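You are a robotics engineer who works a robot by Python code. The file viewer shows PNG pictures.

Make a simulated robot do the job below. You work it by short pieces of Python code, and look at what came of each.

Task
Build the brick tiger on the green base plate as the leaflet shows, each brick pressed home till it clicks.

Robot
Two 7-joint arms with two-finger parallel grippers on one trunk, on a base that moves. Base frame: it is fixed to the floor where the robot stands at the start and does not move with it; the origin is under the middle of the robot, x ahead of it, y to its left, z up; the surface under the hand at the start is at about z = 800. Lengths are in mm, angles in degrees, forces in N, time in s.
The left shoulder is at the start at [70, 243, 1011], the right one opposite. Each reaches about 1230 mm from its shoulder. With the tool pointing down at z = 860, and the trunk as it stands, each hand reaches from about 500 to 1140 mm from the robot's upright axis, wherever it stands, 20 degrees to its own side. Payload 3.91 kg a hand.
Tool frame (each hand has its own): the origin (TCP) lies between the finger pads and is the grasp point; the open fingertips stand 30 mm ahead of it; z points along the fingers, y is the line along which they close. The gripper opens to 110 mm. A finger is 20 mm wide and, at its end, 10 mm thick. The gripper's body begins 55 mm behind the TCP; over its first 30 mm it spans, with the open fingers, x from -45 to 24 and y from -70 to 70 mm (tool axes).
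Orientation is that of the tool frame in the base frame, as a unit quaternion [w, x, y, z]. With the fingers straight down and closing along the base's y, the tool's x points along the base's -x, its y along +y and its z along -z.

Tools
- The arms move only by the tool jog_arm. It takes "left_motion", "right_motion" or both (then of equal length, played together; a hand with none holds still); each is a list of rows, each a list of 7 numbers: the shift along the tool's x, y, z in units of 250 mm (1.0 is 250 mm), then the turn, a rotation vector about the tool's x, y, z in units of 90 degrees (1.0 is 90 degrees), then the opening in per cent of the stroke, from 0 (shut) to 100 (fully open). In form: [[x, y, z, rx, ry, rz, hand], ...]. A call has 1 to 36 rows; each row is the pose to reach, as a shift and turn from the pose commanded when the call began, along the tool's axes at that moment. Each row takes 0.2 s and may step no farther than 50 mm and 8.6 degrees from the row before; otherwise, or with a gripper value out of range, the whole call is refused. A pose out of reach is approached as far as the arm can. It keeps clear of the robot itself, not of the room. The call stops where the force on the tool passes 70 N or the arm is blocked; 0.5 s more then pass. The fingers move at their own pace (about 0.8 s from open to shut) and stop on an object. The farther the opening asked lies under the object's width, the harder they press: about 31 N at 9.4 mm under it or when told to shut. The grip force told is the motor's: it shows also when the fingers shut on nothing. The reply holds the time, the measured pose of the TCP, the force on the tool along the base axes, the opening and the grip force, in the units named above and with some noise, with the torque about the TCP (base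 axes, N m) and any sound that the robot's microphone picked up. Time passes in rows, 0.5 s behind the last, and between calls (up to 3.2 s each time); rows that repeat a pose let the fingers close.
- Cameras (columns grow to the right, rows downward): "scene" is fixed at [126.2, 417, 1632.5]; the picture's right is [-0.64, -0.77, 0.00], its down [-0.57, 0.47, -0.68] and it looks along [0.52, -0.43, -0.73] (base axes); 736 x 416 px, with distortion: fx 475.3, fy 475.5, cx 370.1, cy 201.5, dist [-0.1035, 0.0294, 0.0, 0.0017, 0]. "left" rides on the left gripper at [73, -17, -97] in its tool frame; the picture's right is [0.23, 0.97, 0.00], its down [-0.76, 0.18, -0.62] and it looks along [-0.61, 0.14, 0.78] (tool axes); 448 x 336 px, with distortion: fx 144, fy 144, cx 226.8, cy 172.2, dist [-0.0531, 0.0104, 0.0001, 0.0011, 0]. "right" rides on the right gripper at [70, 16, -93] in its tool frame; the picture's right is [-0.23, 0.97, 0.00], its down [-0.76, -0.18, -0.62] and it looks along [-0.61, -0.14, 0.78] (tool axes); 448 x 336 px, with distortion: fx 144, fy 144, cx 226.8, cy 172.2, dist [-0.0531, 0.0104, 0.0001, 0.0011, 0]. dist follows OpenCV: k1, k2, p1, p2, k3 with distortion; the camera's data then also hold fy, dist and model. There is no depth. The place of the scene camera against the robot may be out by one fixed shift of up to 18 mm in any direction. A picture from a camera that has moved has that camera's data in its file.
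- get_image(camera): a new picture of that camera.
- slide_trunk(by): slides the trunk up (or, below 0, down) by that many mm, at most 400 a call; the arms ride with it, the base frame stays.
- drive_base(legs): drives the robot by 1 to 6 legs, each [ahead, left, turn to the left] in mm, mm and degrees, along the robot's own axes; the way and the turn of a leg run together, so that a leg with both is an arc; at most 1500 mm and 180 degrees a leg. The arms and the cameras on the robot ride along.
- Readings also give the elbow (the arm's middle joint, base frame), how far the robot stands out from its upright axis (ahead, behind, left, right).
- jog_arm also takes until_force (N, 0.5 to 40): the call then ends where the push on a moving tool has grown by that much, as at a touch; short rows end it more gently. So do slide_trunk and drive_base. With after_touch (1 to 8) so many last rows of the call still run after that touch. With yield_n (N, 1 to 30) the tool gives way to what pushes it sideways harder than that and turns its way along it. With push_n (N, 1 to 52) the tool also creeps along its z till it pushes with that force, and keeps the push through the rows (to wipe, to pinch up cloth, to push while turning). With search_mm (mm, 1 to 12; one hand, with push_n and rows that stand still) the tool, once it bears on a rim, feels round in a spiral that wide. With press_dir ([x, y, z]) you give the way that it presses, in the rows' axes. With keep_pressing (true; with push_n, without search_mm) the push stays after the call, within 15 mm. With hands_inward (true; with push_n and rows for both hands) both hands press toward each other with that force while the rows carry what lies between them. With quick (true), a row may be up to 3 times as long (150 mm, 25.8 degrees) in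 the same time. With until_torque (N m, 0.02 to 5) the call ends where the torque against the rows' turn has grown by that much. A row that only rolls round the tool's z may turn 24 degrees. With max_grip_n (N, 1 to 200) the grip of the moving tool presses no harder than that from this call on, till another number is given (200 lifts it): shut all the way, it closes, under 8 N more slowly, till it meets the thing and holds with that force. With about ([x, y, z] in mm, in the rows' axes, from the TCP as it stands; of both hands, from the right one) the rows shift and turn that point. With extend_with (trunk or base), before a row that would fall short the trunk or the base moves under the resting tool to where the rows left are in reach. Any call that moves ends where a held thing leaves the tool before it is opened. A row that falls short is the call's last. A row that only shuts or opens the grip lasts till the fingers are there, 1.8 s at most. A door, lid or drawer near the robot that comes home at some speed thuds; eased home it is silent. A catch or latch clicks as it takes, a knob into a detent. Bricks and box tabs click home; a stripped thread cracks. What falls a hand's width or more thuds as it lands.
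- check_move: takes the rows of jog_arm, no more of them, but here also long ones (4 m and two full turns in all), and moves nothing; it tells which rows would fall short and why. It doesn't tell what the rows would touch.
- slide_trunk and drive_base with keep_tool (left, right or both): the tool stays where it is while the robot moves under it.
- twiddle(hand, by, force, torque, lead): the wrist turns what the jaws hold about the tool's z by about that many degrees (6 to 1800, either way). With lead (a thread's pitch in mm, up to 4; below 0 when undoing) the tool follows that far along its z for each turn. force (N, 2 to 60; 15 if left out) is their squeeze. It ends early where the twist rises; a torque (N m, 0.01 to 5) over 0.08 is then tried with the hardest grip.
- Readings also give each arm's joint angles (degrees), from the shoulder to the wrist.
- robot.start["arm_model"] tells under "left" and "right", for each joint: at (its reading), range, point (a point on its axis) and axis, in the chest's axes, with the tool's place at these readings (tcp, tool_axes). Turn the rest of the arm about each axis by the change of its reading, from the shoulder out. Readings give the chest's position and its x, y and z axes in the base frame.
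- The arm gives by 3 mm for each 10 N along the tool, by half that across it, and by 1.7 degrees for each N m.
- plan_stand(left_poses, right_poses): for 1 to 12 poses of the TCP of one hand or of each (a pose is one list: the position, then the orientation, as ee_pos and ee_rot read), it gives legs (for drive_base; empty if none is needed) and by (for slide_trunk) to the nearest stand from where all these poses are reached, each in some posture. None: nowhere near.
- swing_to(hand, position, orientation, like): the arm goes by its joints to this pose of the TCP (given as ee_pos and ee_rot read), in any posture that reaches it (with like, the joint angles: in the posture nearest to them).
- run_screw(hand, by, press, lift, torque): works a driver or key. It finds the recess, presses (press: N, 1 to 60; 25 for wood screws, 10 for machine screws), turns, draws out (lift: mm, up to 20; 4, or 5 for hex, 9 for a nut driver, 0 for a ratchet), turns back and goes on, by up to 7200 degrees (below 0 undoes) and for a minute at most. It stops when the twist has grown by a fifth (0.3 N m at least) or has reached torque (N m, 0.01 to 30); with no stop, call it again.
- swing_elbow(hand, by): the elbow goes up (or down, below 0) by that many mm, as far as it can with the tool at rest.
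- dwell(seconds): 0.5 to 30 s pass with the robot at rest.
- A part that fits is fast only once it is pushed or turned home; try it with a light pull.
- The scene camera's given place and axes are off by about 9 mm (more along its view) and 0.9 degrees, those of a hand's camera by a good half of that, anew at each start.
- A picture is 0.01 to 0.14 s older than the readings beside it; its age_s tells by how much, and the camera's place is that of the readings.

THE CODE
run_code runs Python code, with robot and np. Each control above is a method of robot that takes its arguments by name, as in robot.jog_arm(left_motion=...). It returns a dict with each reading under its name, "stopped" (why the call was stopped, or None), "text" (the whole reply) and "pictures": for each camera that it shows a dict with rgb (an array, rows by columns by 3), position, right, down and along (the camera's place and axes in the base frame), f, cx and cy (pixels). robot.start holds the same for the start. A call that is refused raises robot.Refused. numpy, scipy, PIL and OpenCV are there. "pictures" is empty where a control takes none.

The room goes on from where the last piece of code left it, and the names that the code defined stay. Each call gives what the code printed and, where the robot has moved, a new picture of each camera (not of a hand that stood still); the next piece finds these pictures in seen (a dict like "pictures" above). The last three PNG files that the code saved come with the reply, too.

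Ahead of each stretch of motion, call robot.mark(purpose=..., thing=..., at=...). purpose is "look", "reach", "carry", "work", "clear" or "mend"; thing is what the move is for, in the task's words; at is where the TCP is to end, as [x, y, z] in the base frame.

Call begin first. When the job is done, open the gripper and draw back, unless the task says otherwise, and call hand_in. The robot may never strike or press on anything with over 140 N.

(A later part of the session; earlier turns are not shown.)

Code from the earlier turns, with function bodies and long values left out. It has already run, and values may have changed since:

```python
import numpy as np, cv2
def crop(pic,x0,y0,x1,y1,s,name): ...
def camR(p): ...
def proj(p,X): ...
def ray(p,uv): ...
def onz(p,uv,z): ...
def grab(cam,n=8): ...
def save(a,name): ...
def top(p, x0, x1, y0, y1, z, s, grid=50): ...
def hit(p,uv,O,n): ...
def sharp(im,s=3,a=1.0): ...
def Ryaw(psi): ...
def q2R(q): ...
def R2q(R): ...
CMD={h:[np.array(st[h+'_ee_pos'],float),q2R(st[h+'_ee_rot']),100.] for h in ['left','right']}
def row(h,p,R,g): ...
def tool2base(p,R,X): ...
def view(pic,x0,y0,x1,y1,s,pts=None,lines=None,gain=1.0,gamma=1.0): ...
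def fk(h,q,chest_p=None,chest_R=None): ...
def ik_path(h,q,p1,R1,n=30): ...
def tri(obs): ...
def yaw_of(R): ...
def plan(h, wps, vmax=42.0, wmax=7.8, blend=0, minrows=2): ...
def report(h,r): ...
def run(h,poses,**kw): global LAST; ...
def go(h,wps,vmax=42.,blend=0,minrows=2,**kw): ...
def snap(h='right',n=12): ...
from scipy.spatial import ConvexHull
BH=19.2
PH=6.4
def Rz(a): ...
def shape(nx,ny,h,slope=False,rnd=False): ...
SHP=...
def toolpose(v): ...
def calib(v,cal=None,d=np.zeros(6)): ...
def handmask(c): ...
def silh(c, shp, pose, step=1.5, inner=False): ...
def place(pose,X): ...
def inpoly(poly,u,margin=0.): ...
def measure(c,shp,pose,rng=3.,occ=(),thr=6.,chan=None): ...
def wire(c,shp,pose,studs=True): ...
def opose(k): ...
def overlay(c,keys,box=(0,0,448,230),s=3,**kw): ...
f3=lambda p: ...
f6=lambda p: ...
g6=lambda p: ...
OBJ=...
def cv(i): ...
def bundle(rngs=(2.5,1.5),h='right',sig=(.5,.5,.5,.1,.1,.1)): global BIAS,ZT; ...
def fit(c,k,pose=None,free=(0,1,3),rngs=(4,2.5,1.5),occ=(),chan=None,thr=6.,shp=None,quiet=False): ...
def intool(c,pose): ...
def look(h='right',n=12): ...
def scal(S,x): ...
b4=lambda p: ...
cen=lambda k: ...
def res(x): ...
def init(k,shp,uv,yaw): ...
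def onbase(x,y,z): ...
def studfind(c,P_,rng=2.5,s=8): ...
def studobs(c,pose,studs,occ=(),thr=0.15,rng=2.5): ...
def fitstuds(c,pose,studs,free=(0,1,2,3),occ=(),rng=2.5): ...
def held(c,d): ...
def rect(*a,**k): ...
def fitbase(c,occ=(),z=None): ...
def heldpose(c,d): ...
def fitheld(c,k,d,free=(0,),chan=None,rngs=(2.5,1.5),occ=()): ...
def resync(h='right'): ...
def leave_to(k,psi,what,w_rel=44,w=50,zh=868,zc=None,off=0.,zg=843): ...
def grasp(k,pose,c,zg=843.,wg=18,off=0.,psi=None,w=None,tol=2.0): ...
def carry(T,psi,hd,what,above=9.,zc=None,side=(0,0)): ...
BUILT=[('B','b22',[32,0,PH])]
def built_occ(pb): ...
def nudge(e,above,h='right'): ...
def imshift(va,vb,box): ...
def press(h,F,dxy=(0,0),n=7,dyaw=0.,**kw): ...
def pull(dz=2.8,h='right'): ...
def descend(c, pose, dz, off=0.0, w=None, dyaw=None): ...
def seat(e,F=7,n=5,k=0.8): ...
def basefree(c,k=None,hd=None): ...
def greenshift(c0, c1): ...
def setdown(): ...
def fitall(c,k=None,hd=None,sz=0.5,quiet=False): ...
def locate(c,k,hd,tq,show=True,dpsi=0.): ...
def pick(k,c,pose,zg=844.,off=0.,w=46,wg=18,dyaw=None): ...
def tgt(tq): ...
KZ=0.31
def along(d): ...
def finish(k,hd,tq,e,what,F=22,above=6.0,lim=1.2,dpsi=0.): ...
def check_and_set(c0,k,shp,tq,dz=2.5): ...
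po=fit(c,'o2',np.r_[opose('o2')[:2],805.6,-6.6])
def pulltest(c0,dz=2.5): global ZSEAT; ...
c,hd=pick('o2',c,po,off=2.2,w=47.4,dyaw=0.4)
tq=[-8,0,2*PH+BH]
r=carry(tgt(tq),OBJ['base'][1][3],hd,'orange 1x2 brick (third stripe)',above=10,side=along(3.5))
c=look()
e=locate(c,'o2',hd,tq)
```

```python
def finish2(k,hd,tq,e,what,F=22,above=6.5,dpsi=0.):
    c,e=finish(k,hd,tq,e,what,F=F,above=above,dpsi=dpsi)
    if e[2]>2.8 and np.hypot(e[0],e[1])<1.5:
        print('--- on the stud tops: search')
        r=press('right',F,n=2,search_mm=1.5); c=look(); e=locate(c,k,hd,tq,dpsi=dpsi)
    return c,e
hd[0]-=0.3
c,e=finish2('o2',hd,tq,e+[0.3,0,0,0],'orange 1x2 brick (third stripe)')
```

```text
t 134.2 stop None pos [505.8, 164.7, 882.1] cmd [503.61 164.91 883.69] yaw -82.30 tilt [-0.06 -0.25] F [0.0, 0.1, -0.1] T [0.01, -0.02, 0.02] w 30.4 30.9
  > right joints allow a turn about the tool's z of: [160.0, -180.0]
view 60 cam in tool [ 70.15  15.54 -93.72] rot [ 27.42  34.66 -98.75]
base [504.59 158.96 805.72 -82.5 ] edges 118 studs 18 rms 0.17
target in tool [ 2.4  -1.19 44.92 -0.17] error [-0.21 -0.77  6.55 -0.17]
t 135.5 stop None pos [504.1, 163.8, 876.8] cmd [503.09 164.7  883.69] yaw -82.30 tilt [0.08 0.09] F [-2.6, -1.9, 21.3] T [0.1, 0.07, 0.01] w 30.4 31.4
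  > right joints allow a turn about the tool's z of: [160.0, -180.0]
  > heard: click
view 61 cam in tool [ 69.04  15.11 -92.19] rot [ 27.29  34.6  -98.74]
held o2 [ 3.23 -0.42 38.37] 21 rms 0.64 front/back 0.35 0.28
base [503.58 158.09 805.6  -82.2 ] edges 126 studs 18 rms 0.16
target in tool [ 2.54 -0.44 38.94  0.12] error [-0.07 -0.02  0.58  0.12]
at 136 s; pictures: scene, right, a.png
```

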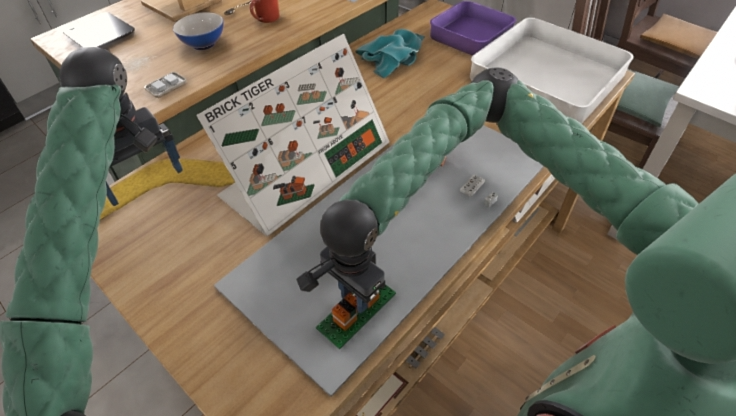

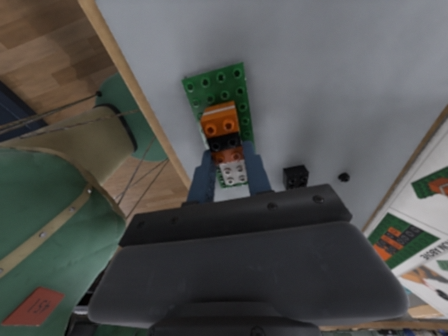

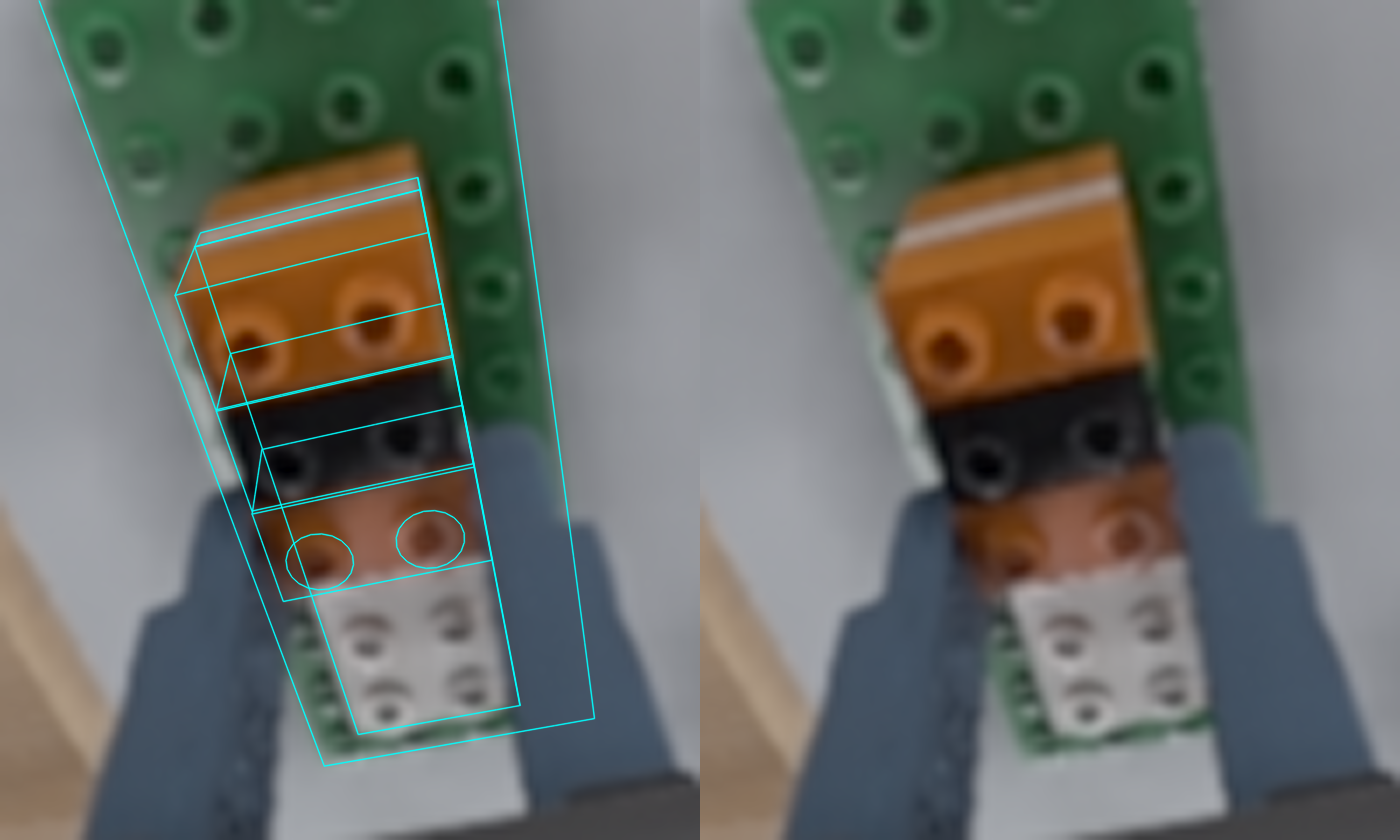

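```python
c=check_and_set(c,'o2','b12',tq)
r=leave_to('k2',-68.1,'black 1x2 brick (fourth stripe)',zh=868,zg=844,off=2.2,w=46,zc=912)
c=look(); po=fit(c,'k2',np.r_[opose('k2')[:2],805.6,-68.1]); print(intool(c,po),r['right_elbow'])
save(view(c,170,90,290,190,8,lines=wire(c,SHP['b12'],po)),'a.png')
```

```text
t 136.5 stop None pos [504.4, 163.5, 877.3] cmd [503.09 164.7  879.3 ] yaw -82.30 tilt [-0.06 -0.25] F [-0.5, 0.6, -0.7] T [-0.02, 0.02, 0.0] w 30.4 31.7
  > right joints allow a turn about the tool's z of: [160.0, -180.0]
view 62 cam in tool [ 68.83  15.67 -91.21] rot [ 27.3   34.45 -98.8 ]
shift of base plate [-0.01  0.02] of table [-0.33 -0.66]
lifted -0.02629804603498087
shift of base plate [-0.01  0.02] of table [-0.33 -0.66]
t 137.1 stop None pos [504.5, 163.5, 876.9] cmd [503.09 164.7  876.34] yaw -82.30 tilt [ 0.01 -0.16] F [-0.6, 0.0, 1.5] T [0.01, 0.0, 0.02] w 30.4 31.3
  > right joints allow a turn about the tool's z of: [160.0, -180.0]
view 63 cam in tool [ 68.96  15.7  -91.2 ] rot [ 27.32  34.54 -98.78]
base [504.19 157.67 805.31 -82.3 ] edges 130 studs 19 rms 0.15
t 137.9 stop None pos [504.1, 163.4, 876.5] cmd [503.09 164.7  876.34] yaw -82.30 tilt [-0.06 -0.25] F [1.9, -0.4, 0.0] T [0.01, -0.02, 0.0] w 44.6 0.1
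  > right joints allow a turn about the tool's z of: [160.0, -180.0]
t 141.7 stop None pos [701.9, -216.0, 866.3] cmd [ 699.18 -217.08  868.  ] yaw -67.98 tilt [-0.16 -0.03] F [0.5, 0.7, -0.3] T [-0.02, 0.03, -0.02] w 44.6 0.1
  > right joints allow a turn about the tool's z of: [220.0, -120.0]
view 64 cam in tool [ 69.72  14.43 -93.3 ] rot [ 27.55  34.49 -98.71]
fit k2 [ 697.5  -213.96  805.6   -68.21] n 56 rms 0.23
[ 3.47 -2.14 61.03 -0.26] [435.9, -643.6, 1004.4]
at 142 s; pictures: scene, right, a.png
```

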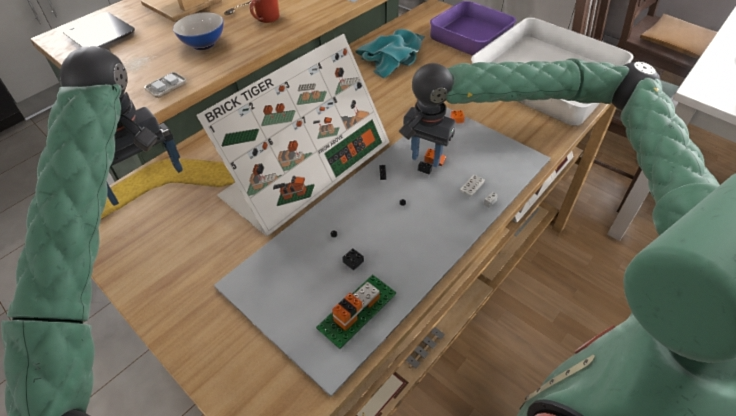

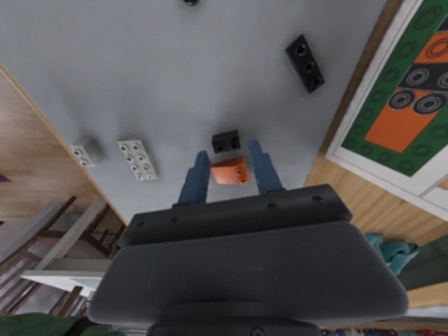

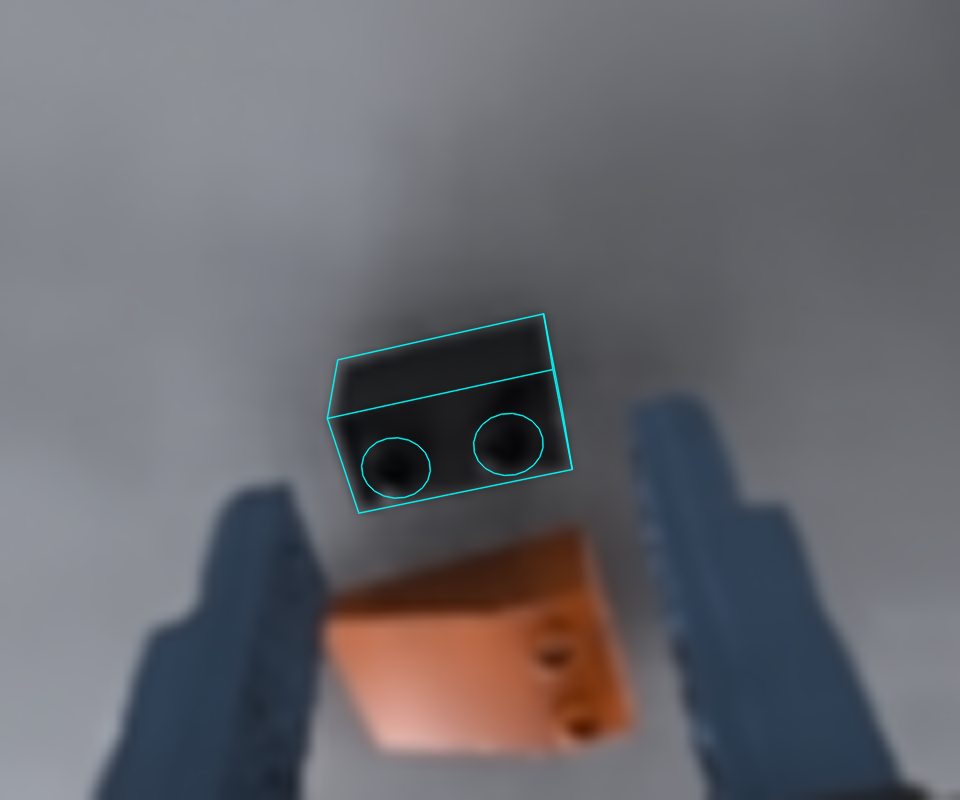

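```python
pt=fit(c,'tail',np.r_[opose('tail')[:2],805.6,-38]); OBJ['tail'][1]=[pt[0],pt[1],0,pt[3]]
c,hd=pick('k2',c,po,off=2.2,w=44.6,dyaw=0.); hd[1]=-0.42; hd[0]-=0.25
tq=[8,0,2*PH+BH]
r=carry(tgt(tq),OBJ['base'][1][3],hd,'black 1x2 brick (fourth stripe)',above=10,side=along(3.5))
c=look(); e=locate(c,'k2',hd,tq)
assert 0<e[0]<7 and abs(e[1])<3.5 and e[2]>6
c,e=finish2('k2',hd,tq,e,'black 1x2 brick (fourth stripe)')
```

```text
fit tail [ 758.98 -129.92  805.6   -37.73] n 94 rms 0.10
t 142.9 stop None pos [699.2, -216.8, 844.6] cmd [ 697.17 -216.51  845.38] yaw -68.08 tilt [-0.06 -0.09] F [0.0, 0.9, -0.5] T [-0.01, -0.01, -0.03] w 44.6 0.1
  > right joints allow a turn about the tool's z of: [220.0, -120.0]
view 65 cam in tool [ 70.67  15.5  -92.2 ] rot [ 27.45  34.59 -98.75]
fit k2 [ 696.64 -214.74  805.6   -67.92] n 57 rms 0.24
in tool [ 2.37 -0.92 38.78  0.18]
t 143.7 stop None pos [699.1, -216.9, 845.0] cmd [ 697.17 -216.51  845.38] yaw -67.98 tilt [-0.06 -0.1 ] F [0.6, 0.7, 0.0] T [0.03, -0.02, -0.06] w 30.6 31.2
  > right joints allow a turn about the tool's z of: [220.0, -120.0]
view 66 cam in tool [ 70.55  15.58 -92.2 ] rot [ 27.38  34.67 -98.81]
held k2 [ 1.64 -0.6  38.89] 28 rms 0.15 front/back 0.01 0.00
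t 147.5 stop None pos [507.1, 146.5, 885.5] cmd [506.34 144.95 886.39] yaw -82.13 tilt [ 0.1  -0.24] F [-0.2, 0.2, 0.0] T [-0.01, 0.0, -0.01] w 30.6 30.6
  > right joints allow a turn about the tool's z of: [160.0, -180.0]
view 67 cam in tool [ 68.77  16.73 -92.88] rot [ 27.33  34.49 -98.56]
base [503.85 158.29 805.62 -82.25] edges 154 studs 16 rms 0.15
target in tool [ 4.62 -1.66 47.94 -0.22] error [ 3.23 -1.24  9.06 -0.22]
t 148.1 stop None pos [506.2, 148.6, 883.4] cmd [504.68 147.99 883.83] yaw -82.13 tilt [ 0.1  -0.24] F [-0.4, -0.1, 0.2] T [0.03, -0.01, 0.0] w 30.6 30.8
  > right joints allow a turn about the tool's z of: [160.0, -180.0]
view 68 cam in tool [ 68.41  16.47 -91.98] rot [ 27.31  34.51 -98.59]
base [503.47 157.85 805.14 -82.32] edges 148 studs 18 rms 0.11
target in tool [ 2.2  -1.36 45.88 -0.28] error [ 0.82 -0.94  6.99 -0.28]
t 148.7 stop None pos [504.5, 148.9, 881.3] cmd [503.85 148.54 882.14] yaw -82.13 tilt [ 0.1  -0.24] F [-0.8, 0.0, -0.9] T [-0.03, -0.04, -0.01] w 30.6 30.4
  > right joints allow a turn about the tool's z of: [160.0, -180.0]
view 69 cam in tool [ 69.46  16.12 -94.08] rot [ 27.33  34.48 -98.63]
base [503.45 158.02 805.35 -82.26] edges 156 studs 16 rms 0.15
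target in tool [ 1.3   0.44 44.61 -0.2 ] error [-0.09  0.86  5.72 -0.2 ]
t 150.0 stop None pos [505.7, 148.2, 876.9] cmd [504.45 148.55 882.14] yaw -82.13 tilt [ 0.09 -0.08] F [-1.9, -0.2, 23.2] T [-0.04, 0.11, 0.0] w 30.6 31.2
  > right joints allow a turn about the tool's z of: [160.0, -180.0]
  > heard: click
view 70 cam in tool [ 68.92  15.41 -91.98] rot [ 27.43  34.53 -98.57]
held k2 [ 1.66 -0.42 38.89] 23 rms 0.63 front/back -0.04 -0.03
base [503.43 157.06 805.36 -82.31] edges 154 studs 16 rms 0.15
target in tool [ 1.46 -0.48 39.19 -0.28] error [ 0.08 -0.06  0.31 -0.28]
at 150 s; pictures: scene, right, b.png, a.png
```

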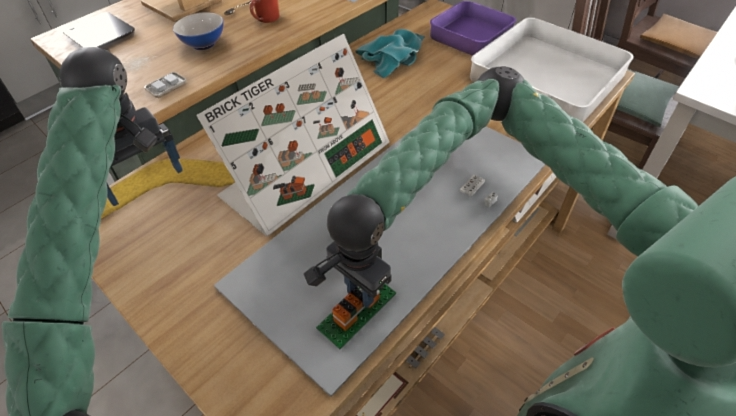

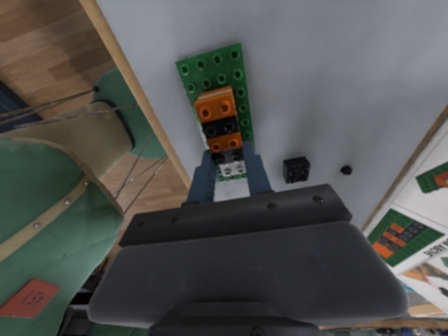

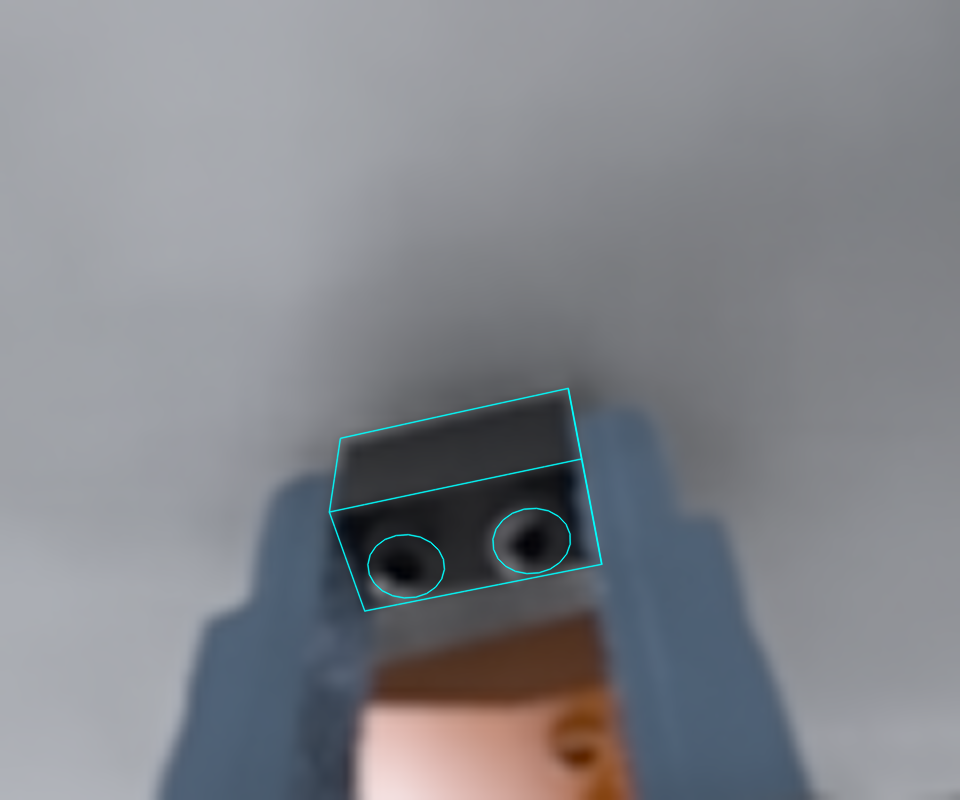

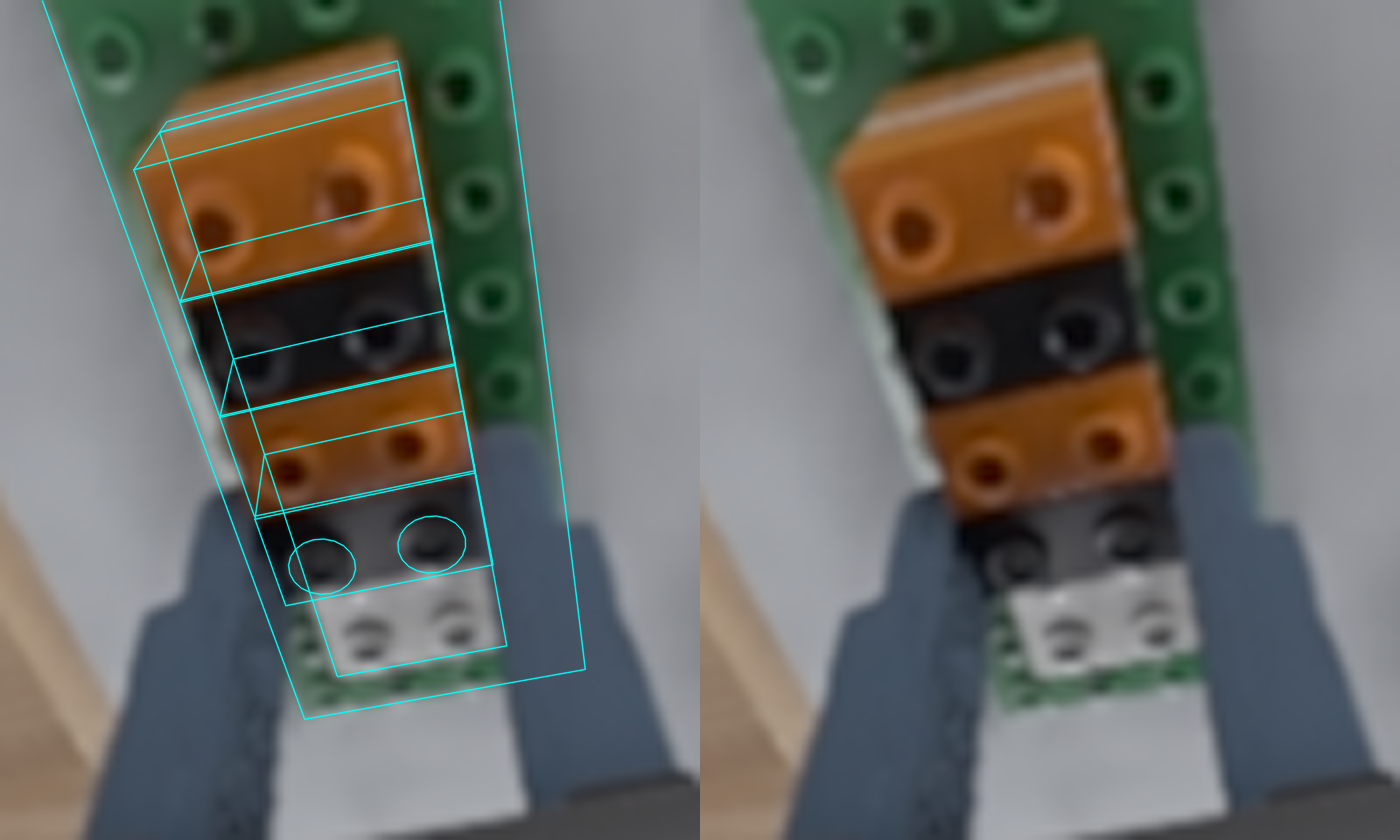

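```python
c=check_and_set(c,'k2','b12',tq,dz=3)
r=leave_to('C',-35.3,'orange 2x2 brick (chest)',zh=868,zg=844,off=-1,w=48,zc=912)
c=look(); po=fit(c,'C',np.r_[opose('C')[:2],805.6,-35.3]); print(intool(c,po),r['right_elbow'])
save(view(c,170,90,290,190,8,lines=wire(c,SHP['b22'],po)),'a.png')
```

```text
t 151.0 stop None pos [505.7, 147.1, 878.5] cmd [504.45 148.55 879.9 ] yaw -82.13 tilt [ 0.1  -0.24] F [-0.4, 0.3, -0.5] T [-0.01, 0.0, 0.01] w 30.6 31.2
  > right joints allow a turn about the tool's z of: [160.0, -180.0]
view 71 cam in tool [ 70.4   16.65 -92.29] rot [ 27.43  34.45 -98.65]
shift of base plate [ 0.05 -0.02] of table [-0.72 -1.39]
lifted 1.721348626713052
shift of base plate [ 0.05 -0.02] of table [-0.72 -1.39]
t 151.5 stop None pos [505.4, 148.7, 876.3] cmd [504.45 148.55 876.35] yaw -82.13 tilt [ 0.01 -0.16] F [-0.7, 0.6, 2.5] T [-0.02, 0.03, -0.02] w 30.6 30.9
  > right joints allow a turn about the tool's z of: [160.0, -180.0]
view 72 cam in tool [ 68.95  16.31 -93.2 ] rot [ 27.55  34.44 -98.63]
base [503.64 157.59 805.42 -82.32] edges 154 studs 17 rms 0.15
t 152.4 stop None pos [507.2, 147.6, 875.0] cmd [504.45 148.55 876.35] yaw -82.13 tilt [ 0.02 -0.32] F [-0.2, -0.5, -0.7] T [-0.03, -0.02, -0.04] w 44.4 0.0
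  > right joints allow a turn about the tool's z of: [160.0, -180.0]
t 157.3 stop None pos [787.8, -422.1, 869.3] cmd [ 784.45 -424.21  868.  ] yaw -35.28 tilt [0. 0.] F [0.1, 0.0, -0.2] T [0.03, 0.01, -0.03] w 47.3 0.2
  > right joints allow a turn about the tool's z of: [280.0, -60.0]
view 73 cam in tool [ 70.37  13.42 -92.1 ] rot [ 27.41  34.5  -98.9 ]
fit C [ 784.08 -426.67  805.6   -36.29] n 69 rms 0.42
[-0.11 -4.28 63.38 -0.93] [363.6, -700.2, 995.4]
at 157 s; pictures: scene, right, a.png
```

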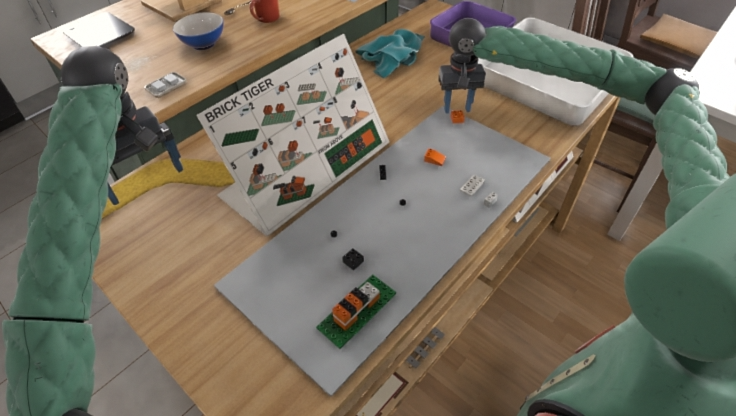

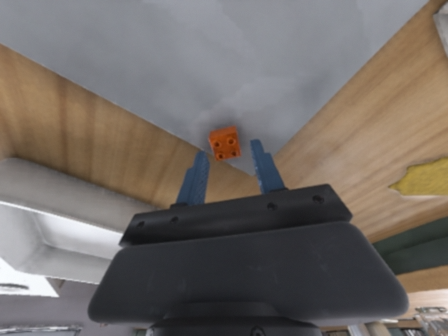

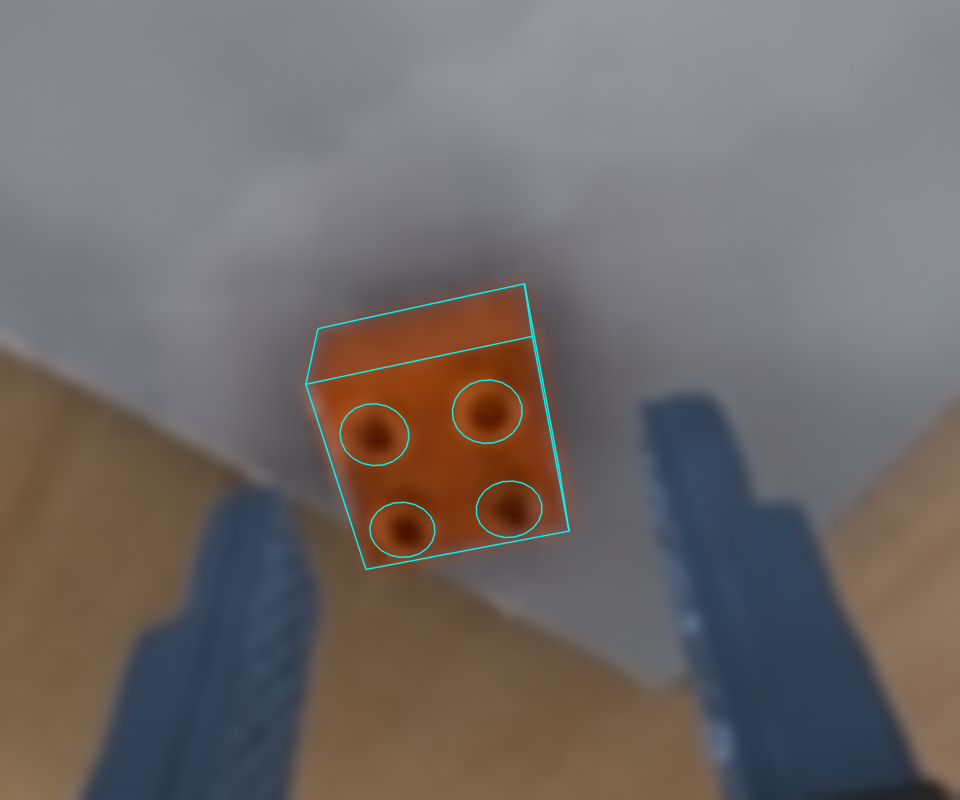

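```python
po[:2]+=c['tool'][1][:2,1]*0.6
c,hd=pick('C',c,po,off=-1.2,w=47.3,dyaw=-0.5); hd[1]=-0.45
tq=[32,0,2*PH+BH]
r=carry(tgt(tq),OBJ['base'][1][3],hd,'orange 2x2 brick (chest)',above=10,side=along(3.5))
c=look(); e=locate(c,'C',hd,tq)
assert 0<e[0]<7 and abs(e[1])<3.5 and e[2]>6
c,e=finish2('C',hd,tq,e,'orange 2x2 brick (chest)',F=32)
```

```text
t 158.4 stop None pos [784.3, -425.4, 843.1] cmd [ 781.77 -426.01  843.02] yaw -35.75 tilt [0.04 0.11] F [-0.7, -0.2, 0.5] T [-0.01, 0.05, 0.0] w 47.3 0.2
  > right joints allow a turn about the tool's z of: [280.0, -60.0]
view 74 cam in tool [ 69.68  16.11 -93.23] rot [ 27.47  34.58 -98.84]
fit C [ 785.12 -426.56  805.6   -36.74] n 74 rms 0.35
in tool [-1.41 -0.23 37.78 -0.93]
t 159.2 stop None pos [784.6, -425.2, 843.0] cmd [ 781.77 -426.01  843.02] yaw -35.75 tilt [-0.04  0.25] F [0.6, 0.2, 0.1] T [0.01, 0.01, 0.0] w 30.7 31.4
  > right joints allow a turn about the tool's z of: [280.0, -60.0]
view 75 cam in tool [ 69.77  16.2  -93.13] rot [ 27.49  34.7  -98.8 ]
held C [-1.77 -0.6  37.88] 33 rms 0.29 front/back 0.02 0.21
t 163.9 stop None pos [508.0, 123.8, 887.1] cmd [508.59 124.22 885.38] yaw -82.30 tilt [ 0.09 -0.08] F [0.7, 0.3, -0.3] T [-0.02, 0.03, -0.01] w 30.7 31.0
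  > right joints allow a turn about the tool's z of: [220.0, -170.0]
view 76 cam in tool [ 68.22  16.23 -92.38] rot [ 27.39  34.41 -98.81]
base [503.01 156.48 805.88 -82.31] edges 196 studs 17 rms 0.13
target in tool [ 1.66 -0.49 49.01  0.  ] error [ 3.43 -0.04 11.13  0.  ]
t 164.6 stop None pos [508.1, 127.2, 881.9] cmd [508.09 127.61 880.75] yaw -82.30 tilt [ 0.17 -0.15] F [-0.4, 0.9, 0.0] T [-0.02, 0.02, -0.01] w 30.7 30.9
  > right joints allow a turn about the tool's z of: [220.0, -180.0]
view 77 cam in tool [ 69.45  15.93 -92.77] rot [ 27.34  34.4  -98.8 ]
base [503.16 157.33 805.49 -82.29] edges 187 studs 17 rms 0.12
target in tool [-1.46 -0.64 44.39  0.02] error [ 0.3  -0.19  6.5   0.02]
t 165.9 stop None pos [507.8, 129.0, 874.4] cmd [507.93 127.8  880.75] yaw -82.30 tilt [0.08 0.09] F [-1.4, -1.8, 33.3] T [-0.04, 0.14, -0.04] w 30.7 30.8
  > right joints allow a turn about the tool's z of: [160.0, -170.0]
  > heard: click
view 78 cam in tool [ 68.28  16.22 -92.09] rot [ 27.46  34.58 -98.7 ]
held C [-1.43 -0.45 37.88] 25 rms 0.68 front/back 0.02 0.04
base [502.87 158.79 805.48 -82.17] edges 195 studs 17 rms 0.12
target in tool [-1.21 -0.63 36.63  0.11] error [ 0.56 -0.18 -1.25  0.11]
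at 166 s; pictures: scene, right, b.png, a.png
```

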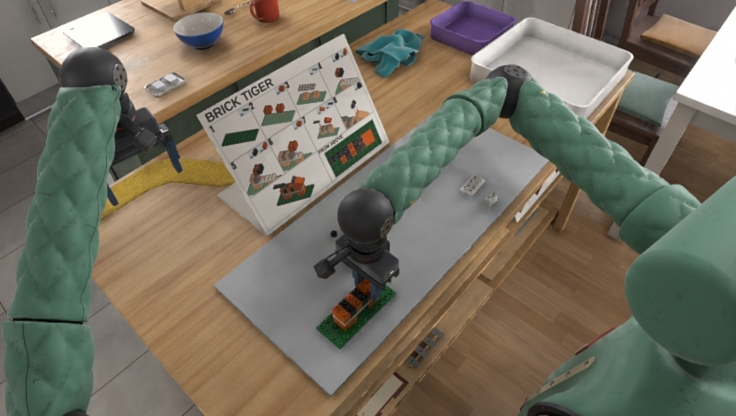

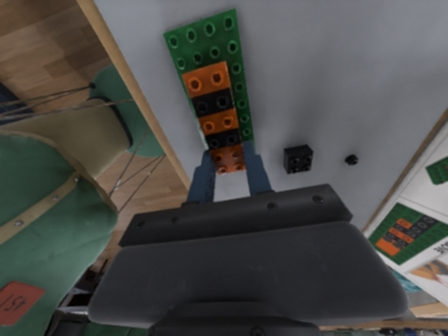

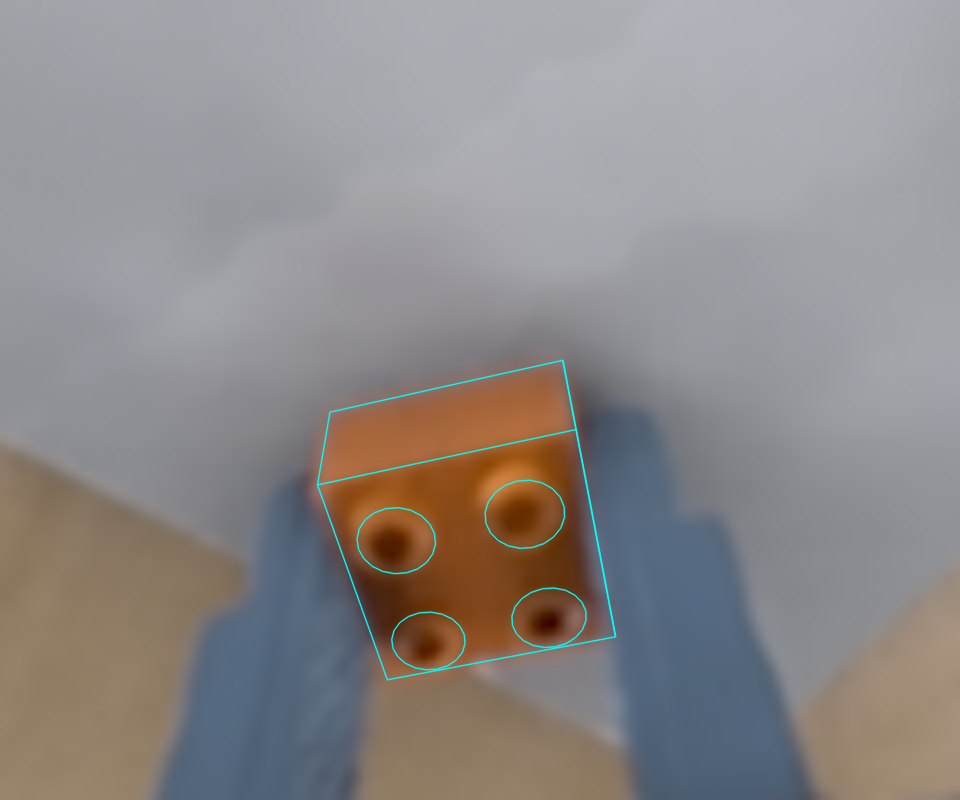

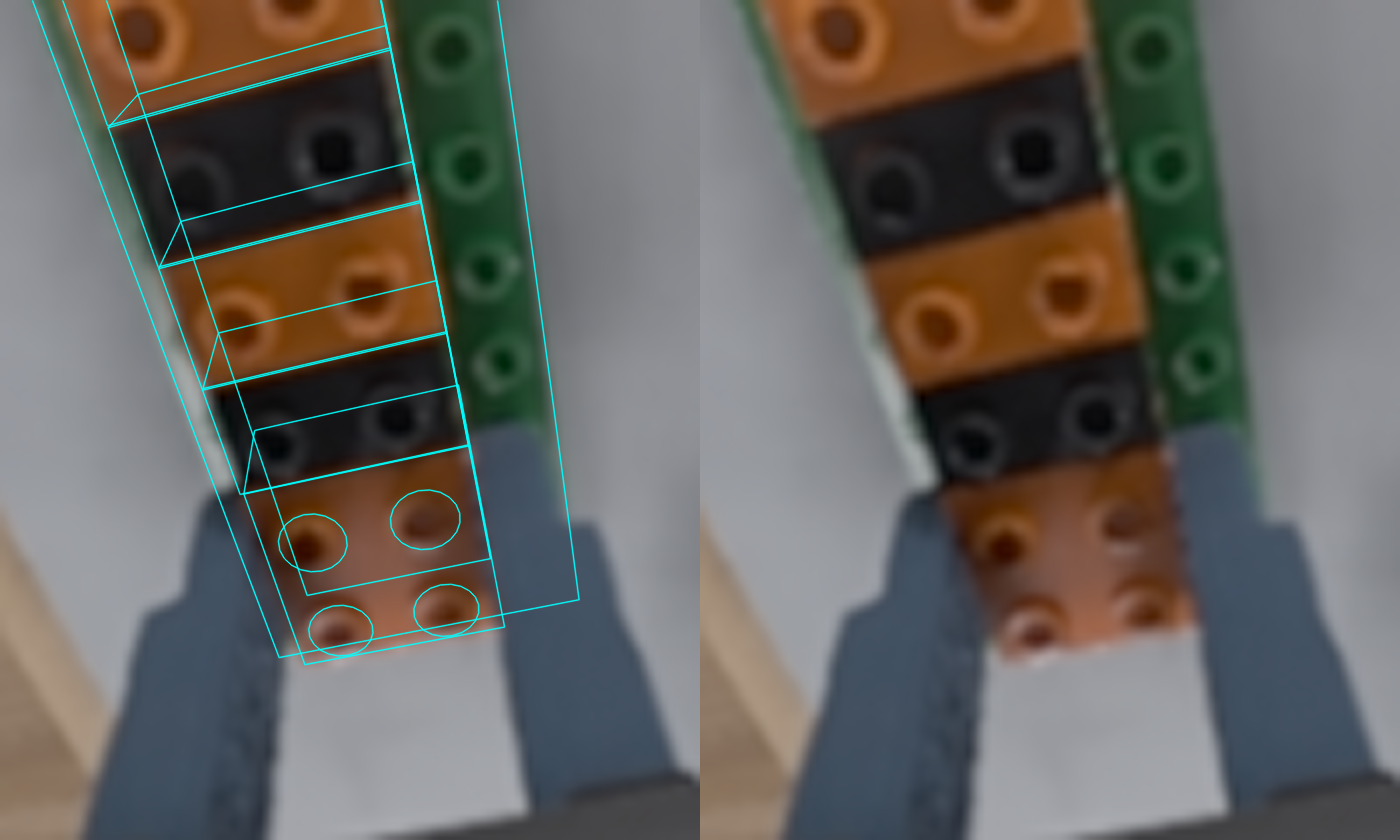

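```python
def slopeshape(hn):
    s=shape(3,2,BH,True); Vv=s['V'].copy(); Vv[np.isclose(Vv[:,2],3.2),2]=hn
    H=ConvexHull(Vv); E={}
    for sx,eq in zip(H.simplices,H.equations):
        for i in range(3): E.setdefault(tuple(sorted((sx[i],sx[(i+1)%3]))),[]).append(eq)
    s['E']=[(Vv[k[0]],Vv[k[1]],e[0],e[1]) for k,e in E.items() if e[0][:3]@e[1][:3]<0.999]; s['V']=Vv; return s
for hn in (3.2,4.8,6.4):
    for i in (3,4,56,65): print(hn,i,end=' '); fit(cv(i),'slope',np.r_[opose('slope')[:2],805.8,-152.5],shp=slopeshape(hn))
SHP['slope']=slopeshape(5.5)
c=check_and_set(c,'C','b22',tq,dz=3)
r=leave_to('slope',-152.5,'orange slope brick (head)',zh=868,zg=843,off=-9.5,w=48,zc=912)
c=look(); po=fit(c,'slope',np.r_[opose('slope')[:2],805.6,-152.5]); print(intool(c,po),r['right_elbow'])
save(view(c,170,90,290,190,8,lines=wire(c,SHP['slope'],po)),'a.png')
```

```text
3.2 3 fit slope [ 708.46 -261.72  805.8  -153.06] n 103 rms 0.67
3.2 4 fit slope [ 706.26 -262.38  805.8  -153.15] n 123 rms 0.71
3.2 56 fit slope [ 709.99 -258.92  805.8  -154.78] n 82 rms 0.45
3.2 65 fit slope [ 706.21 -262.28  805.8  -152.9 ] n 58 rms 0.54
4.8 3 fit slope [ 708.59 -261.65  805.8  -153.03] n 104 rms 0.40
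4.8 4 fit slope [ 706.39 -262.31  805.8  -153.13] n 125 rms 0.39
4.8 56 fit slope [ 710.08 -259.07  805.8  -154.21] n 82 rms 0.33
4.8 65 fit slope [ 706.52 -262.12  805.8  -152.86] n 57 rms 0.38
6.4 3 fit slope [ 708.86 -261.52  805.8  -152.97] n 106 rms 0.22
6.4 4 fit slope [ 706.74 -262.13  805.8  -153.13] n 128 rms 0.20
6.4 56 fit slope [ 710.23 -259.27  805.8  -153.41] n 84 rms 0.23
6.4 65 fit slope [ 706.73 -261.87  805.8  -153.14] n 55 rms 0.37
t 167.0 stop None pos [507.4, 128.2, 875.5] cmd [507.93 127.8  877.4 ] yaw -82.30 tilt [ 0.17 -0.15] F [0.3, 0.1, -0.5] T [-0.06, 0.0, 0.0] w 30.7 31.1
  > right joints allow a turn about the tool's z of: [160.0, -170.0]
view 79 cam in tool [ 69.18  15.69 -92.57] rot [ 27.5   34.43 -98.71]
shift of base plate [ 0.04 -0.01] of table [-0.59 -1.2 ]
lifted 1.3089079172227684
shift of base plate [ 0.04 -0.01] of table [-0.59 -1.2 ]
t 167.4 stop None pos [508.9, 128.3, 874.3] cmd [507.93 127.8  873.92] yaw -82.30 tilt [0. 0.] F [-0.2, -0.3, 0.7] T [0.0, 0.04, -0.02] w 30.7 31.1
  > right joints allow a turn about the tool's z of: [160.0, -170.0]
view 80 cam in tool [ 68.98  14.48 -92.2 ] rot [ 27.5   34.43 -98.76]
base [503.15 158.35 805.47 -82.15] edges 196 studs 19 rms 0.13
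t 168.5 stop None pos [508.7, 127.8, 873.2] cmd [507.93 127.8  873.92] yaw -82.30 tilt [ 0.01 -0.16] F [-0.4, -0.2, -0.6] T [-0.04, -0.02, 0.0] w 43.8 0.0
  > right joints allow a turn about the tool's z of: [160.0, -170.0]
t 172.3 stop None pos [719.8, -256.0, 867.0] cmd [ 717.31 -257.3   868.  ] yaw -152.23 tilt [-0.11 -0.03] F [0.2, 0.1, 0.2] T [-0.01, 0.0, 0.02] w 47.2 0.0
  > right joints allow a turn about the tool's z of: [140.0, -200.0]
view 81 cam in tool [ 68.13  17.04 -91.64] rot [ 27.34  34.53 -98.73]
fit slope [ 706.3  -261.29  805.6  -152.79] n 75 rms 0.40
[-13.69  -1.7   60.87  -0.55] [419.0, -659.6, 1013.8]
at 172 s; pictures: scene, right, a.png
```

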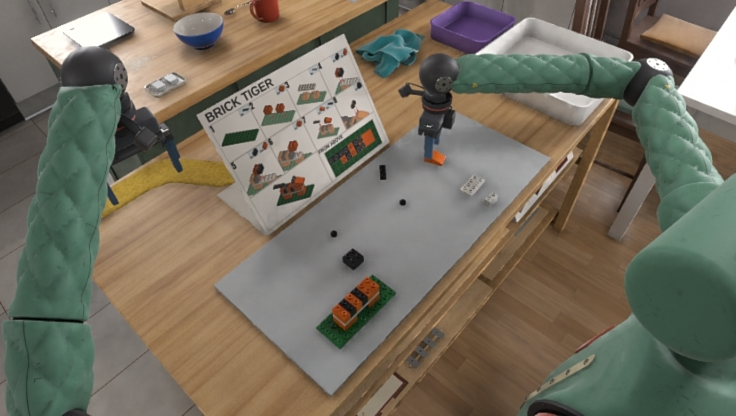

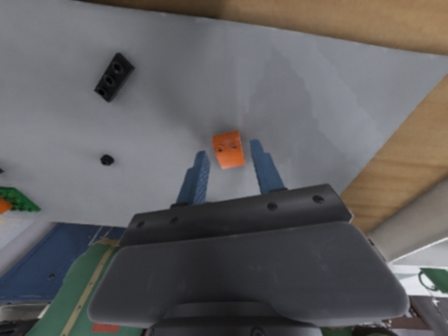

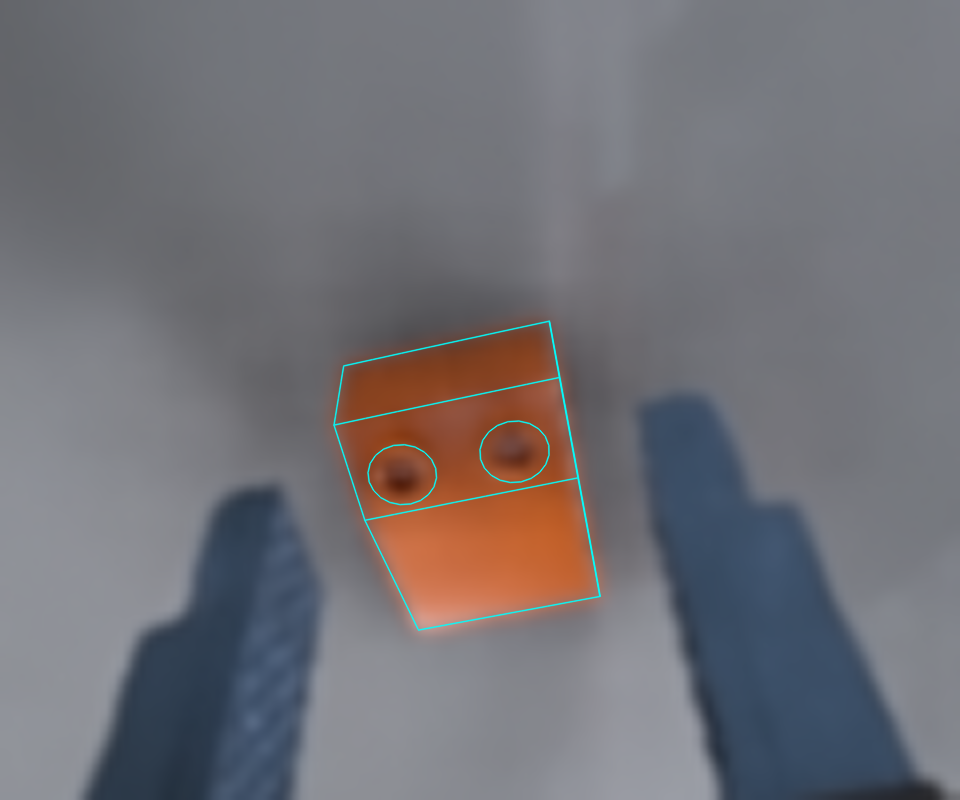

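```python
SHP['slope']=slopeshape(6.4)
po=fit(c,'slope',po)
c,hd=pick('slope',c,po,off=-9.3,w=47.2,dyaw=-0.5,zg=842.5); hd[1]=-0.55
tq=[40,0,2*PH+2*BH]
r=carry(tgt(tq),OBJ['base'][1][3],hd,'orange slope brick (head)',above=11,zc=920)
c=look(); fitheld(c,'slope',hd); e=locate(c,'slope',hd,tq)
```

```text
fit slope [ 706.44 -261.25  805.6  -152.65] n 75 rms 0.30
t 174.0 stop None pos [714.3, -257.5, 842.8] cmd [ 713.04 -258.41  844.04] yaw -152.71 tilt [-0.11 -0.03] F [-0.6, -0.7, 0.1] T [0.03, 0.02, 0.04] w 47.2 0.0
  > right joints allow a turn about the tool's z of: [140.0, -200.0]
view 82 cam in tool [ 69.25  16.32 -92.34] rot [ 27.33  34.69 -98.8 ]
fit slope [ 706.33 -260.03  805.6  -152.4 ] n 86 rms 0.35
in tool [-8.03 -1.02 37.06  0.38]
t 174.8 stop None pos [713.8, -257.5, 842.5] cmd [ 713.04 -258.41  844.04] yaw -152.71 tilt [-0.11 -0.03] F [-0.5, -0.1, -0.3] T [0.03, 0.04, 0.02] w 30.9 31.0
  > right joints allow a turn about the tool's z of: [140.0, -200.0]
view 83 cam in tool [ 69.34  16.36 -92.14] rot [ 27.37  34.74 -98.78]
held slope [-7.64 -0.6  36.82] 47 rms 0.27 front/back -0.17 -0.30
t 178.1 stop None pos [508.9, 128.1, 905.4] cmd [508.11 126.37 904.52] yaw -81.89 tilt [ 0.09 -0.08] F [0.5, -0.2, -0.6] T [-0.01, 0.01, -0.02] w 30.9 30.9
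  > right joints allow a turn about the tool's z of: [170.0, -180.0]
view 84 cam in tool [ 69.08  16.25 -92.58] rot [ 27.41  34.5  -98.68]
held slope [-7.34 -0.55 36.82] 47 rms 0.43 front/back -0.25 -0.44
base [503.66 158.82 805.66 -82.08] edges 178 studs 18 rms 0.14
target in tool [-8.59 -0.85 48.49 -0.23] error [-0.95 -0.3  11.66 -0.23]
at 178 s; pictures: scene, right, b.png, a.png
```

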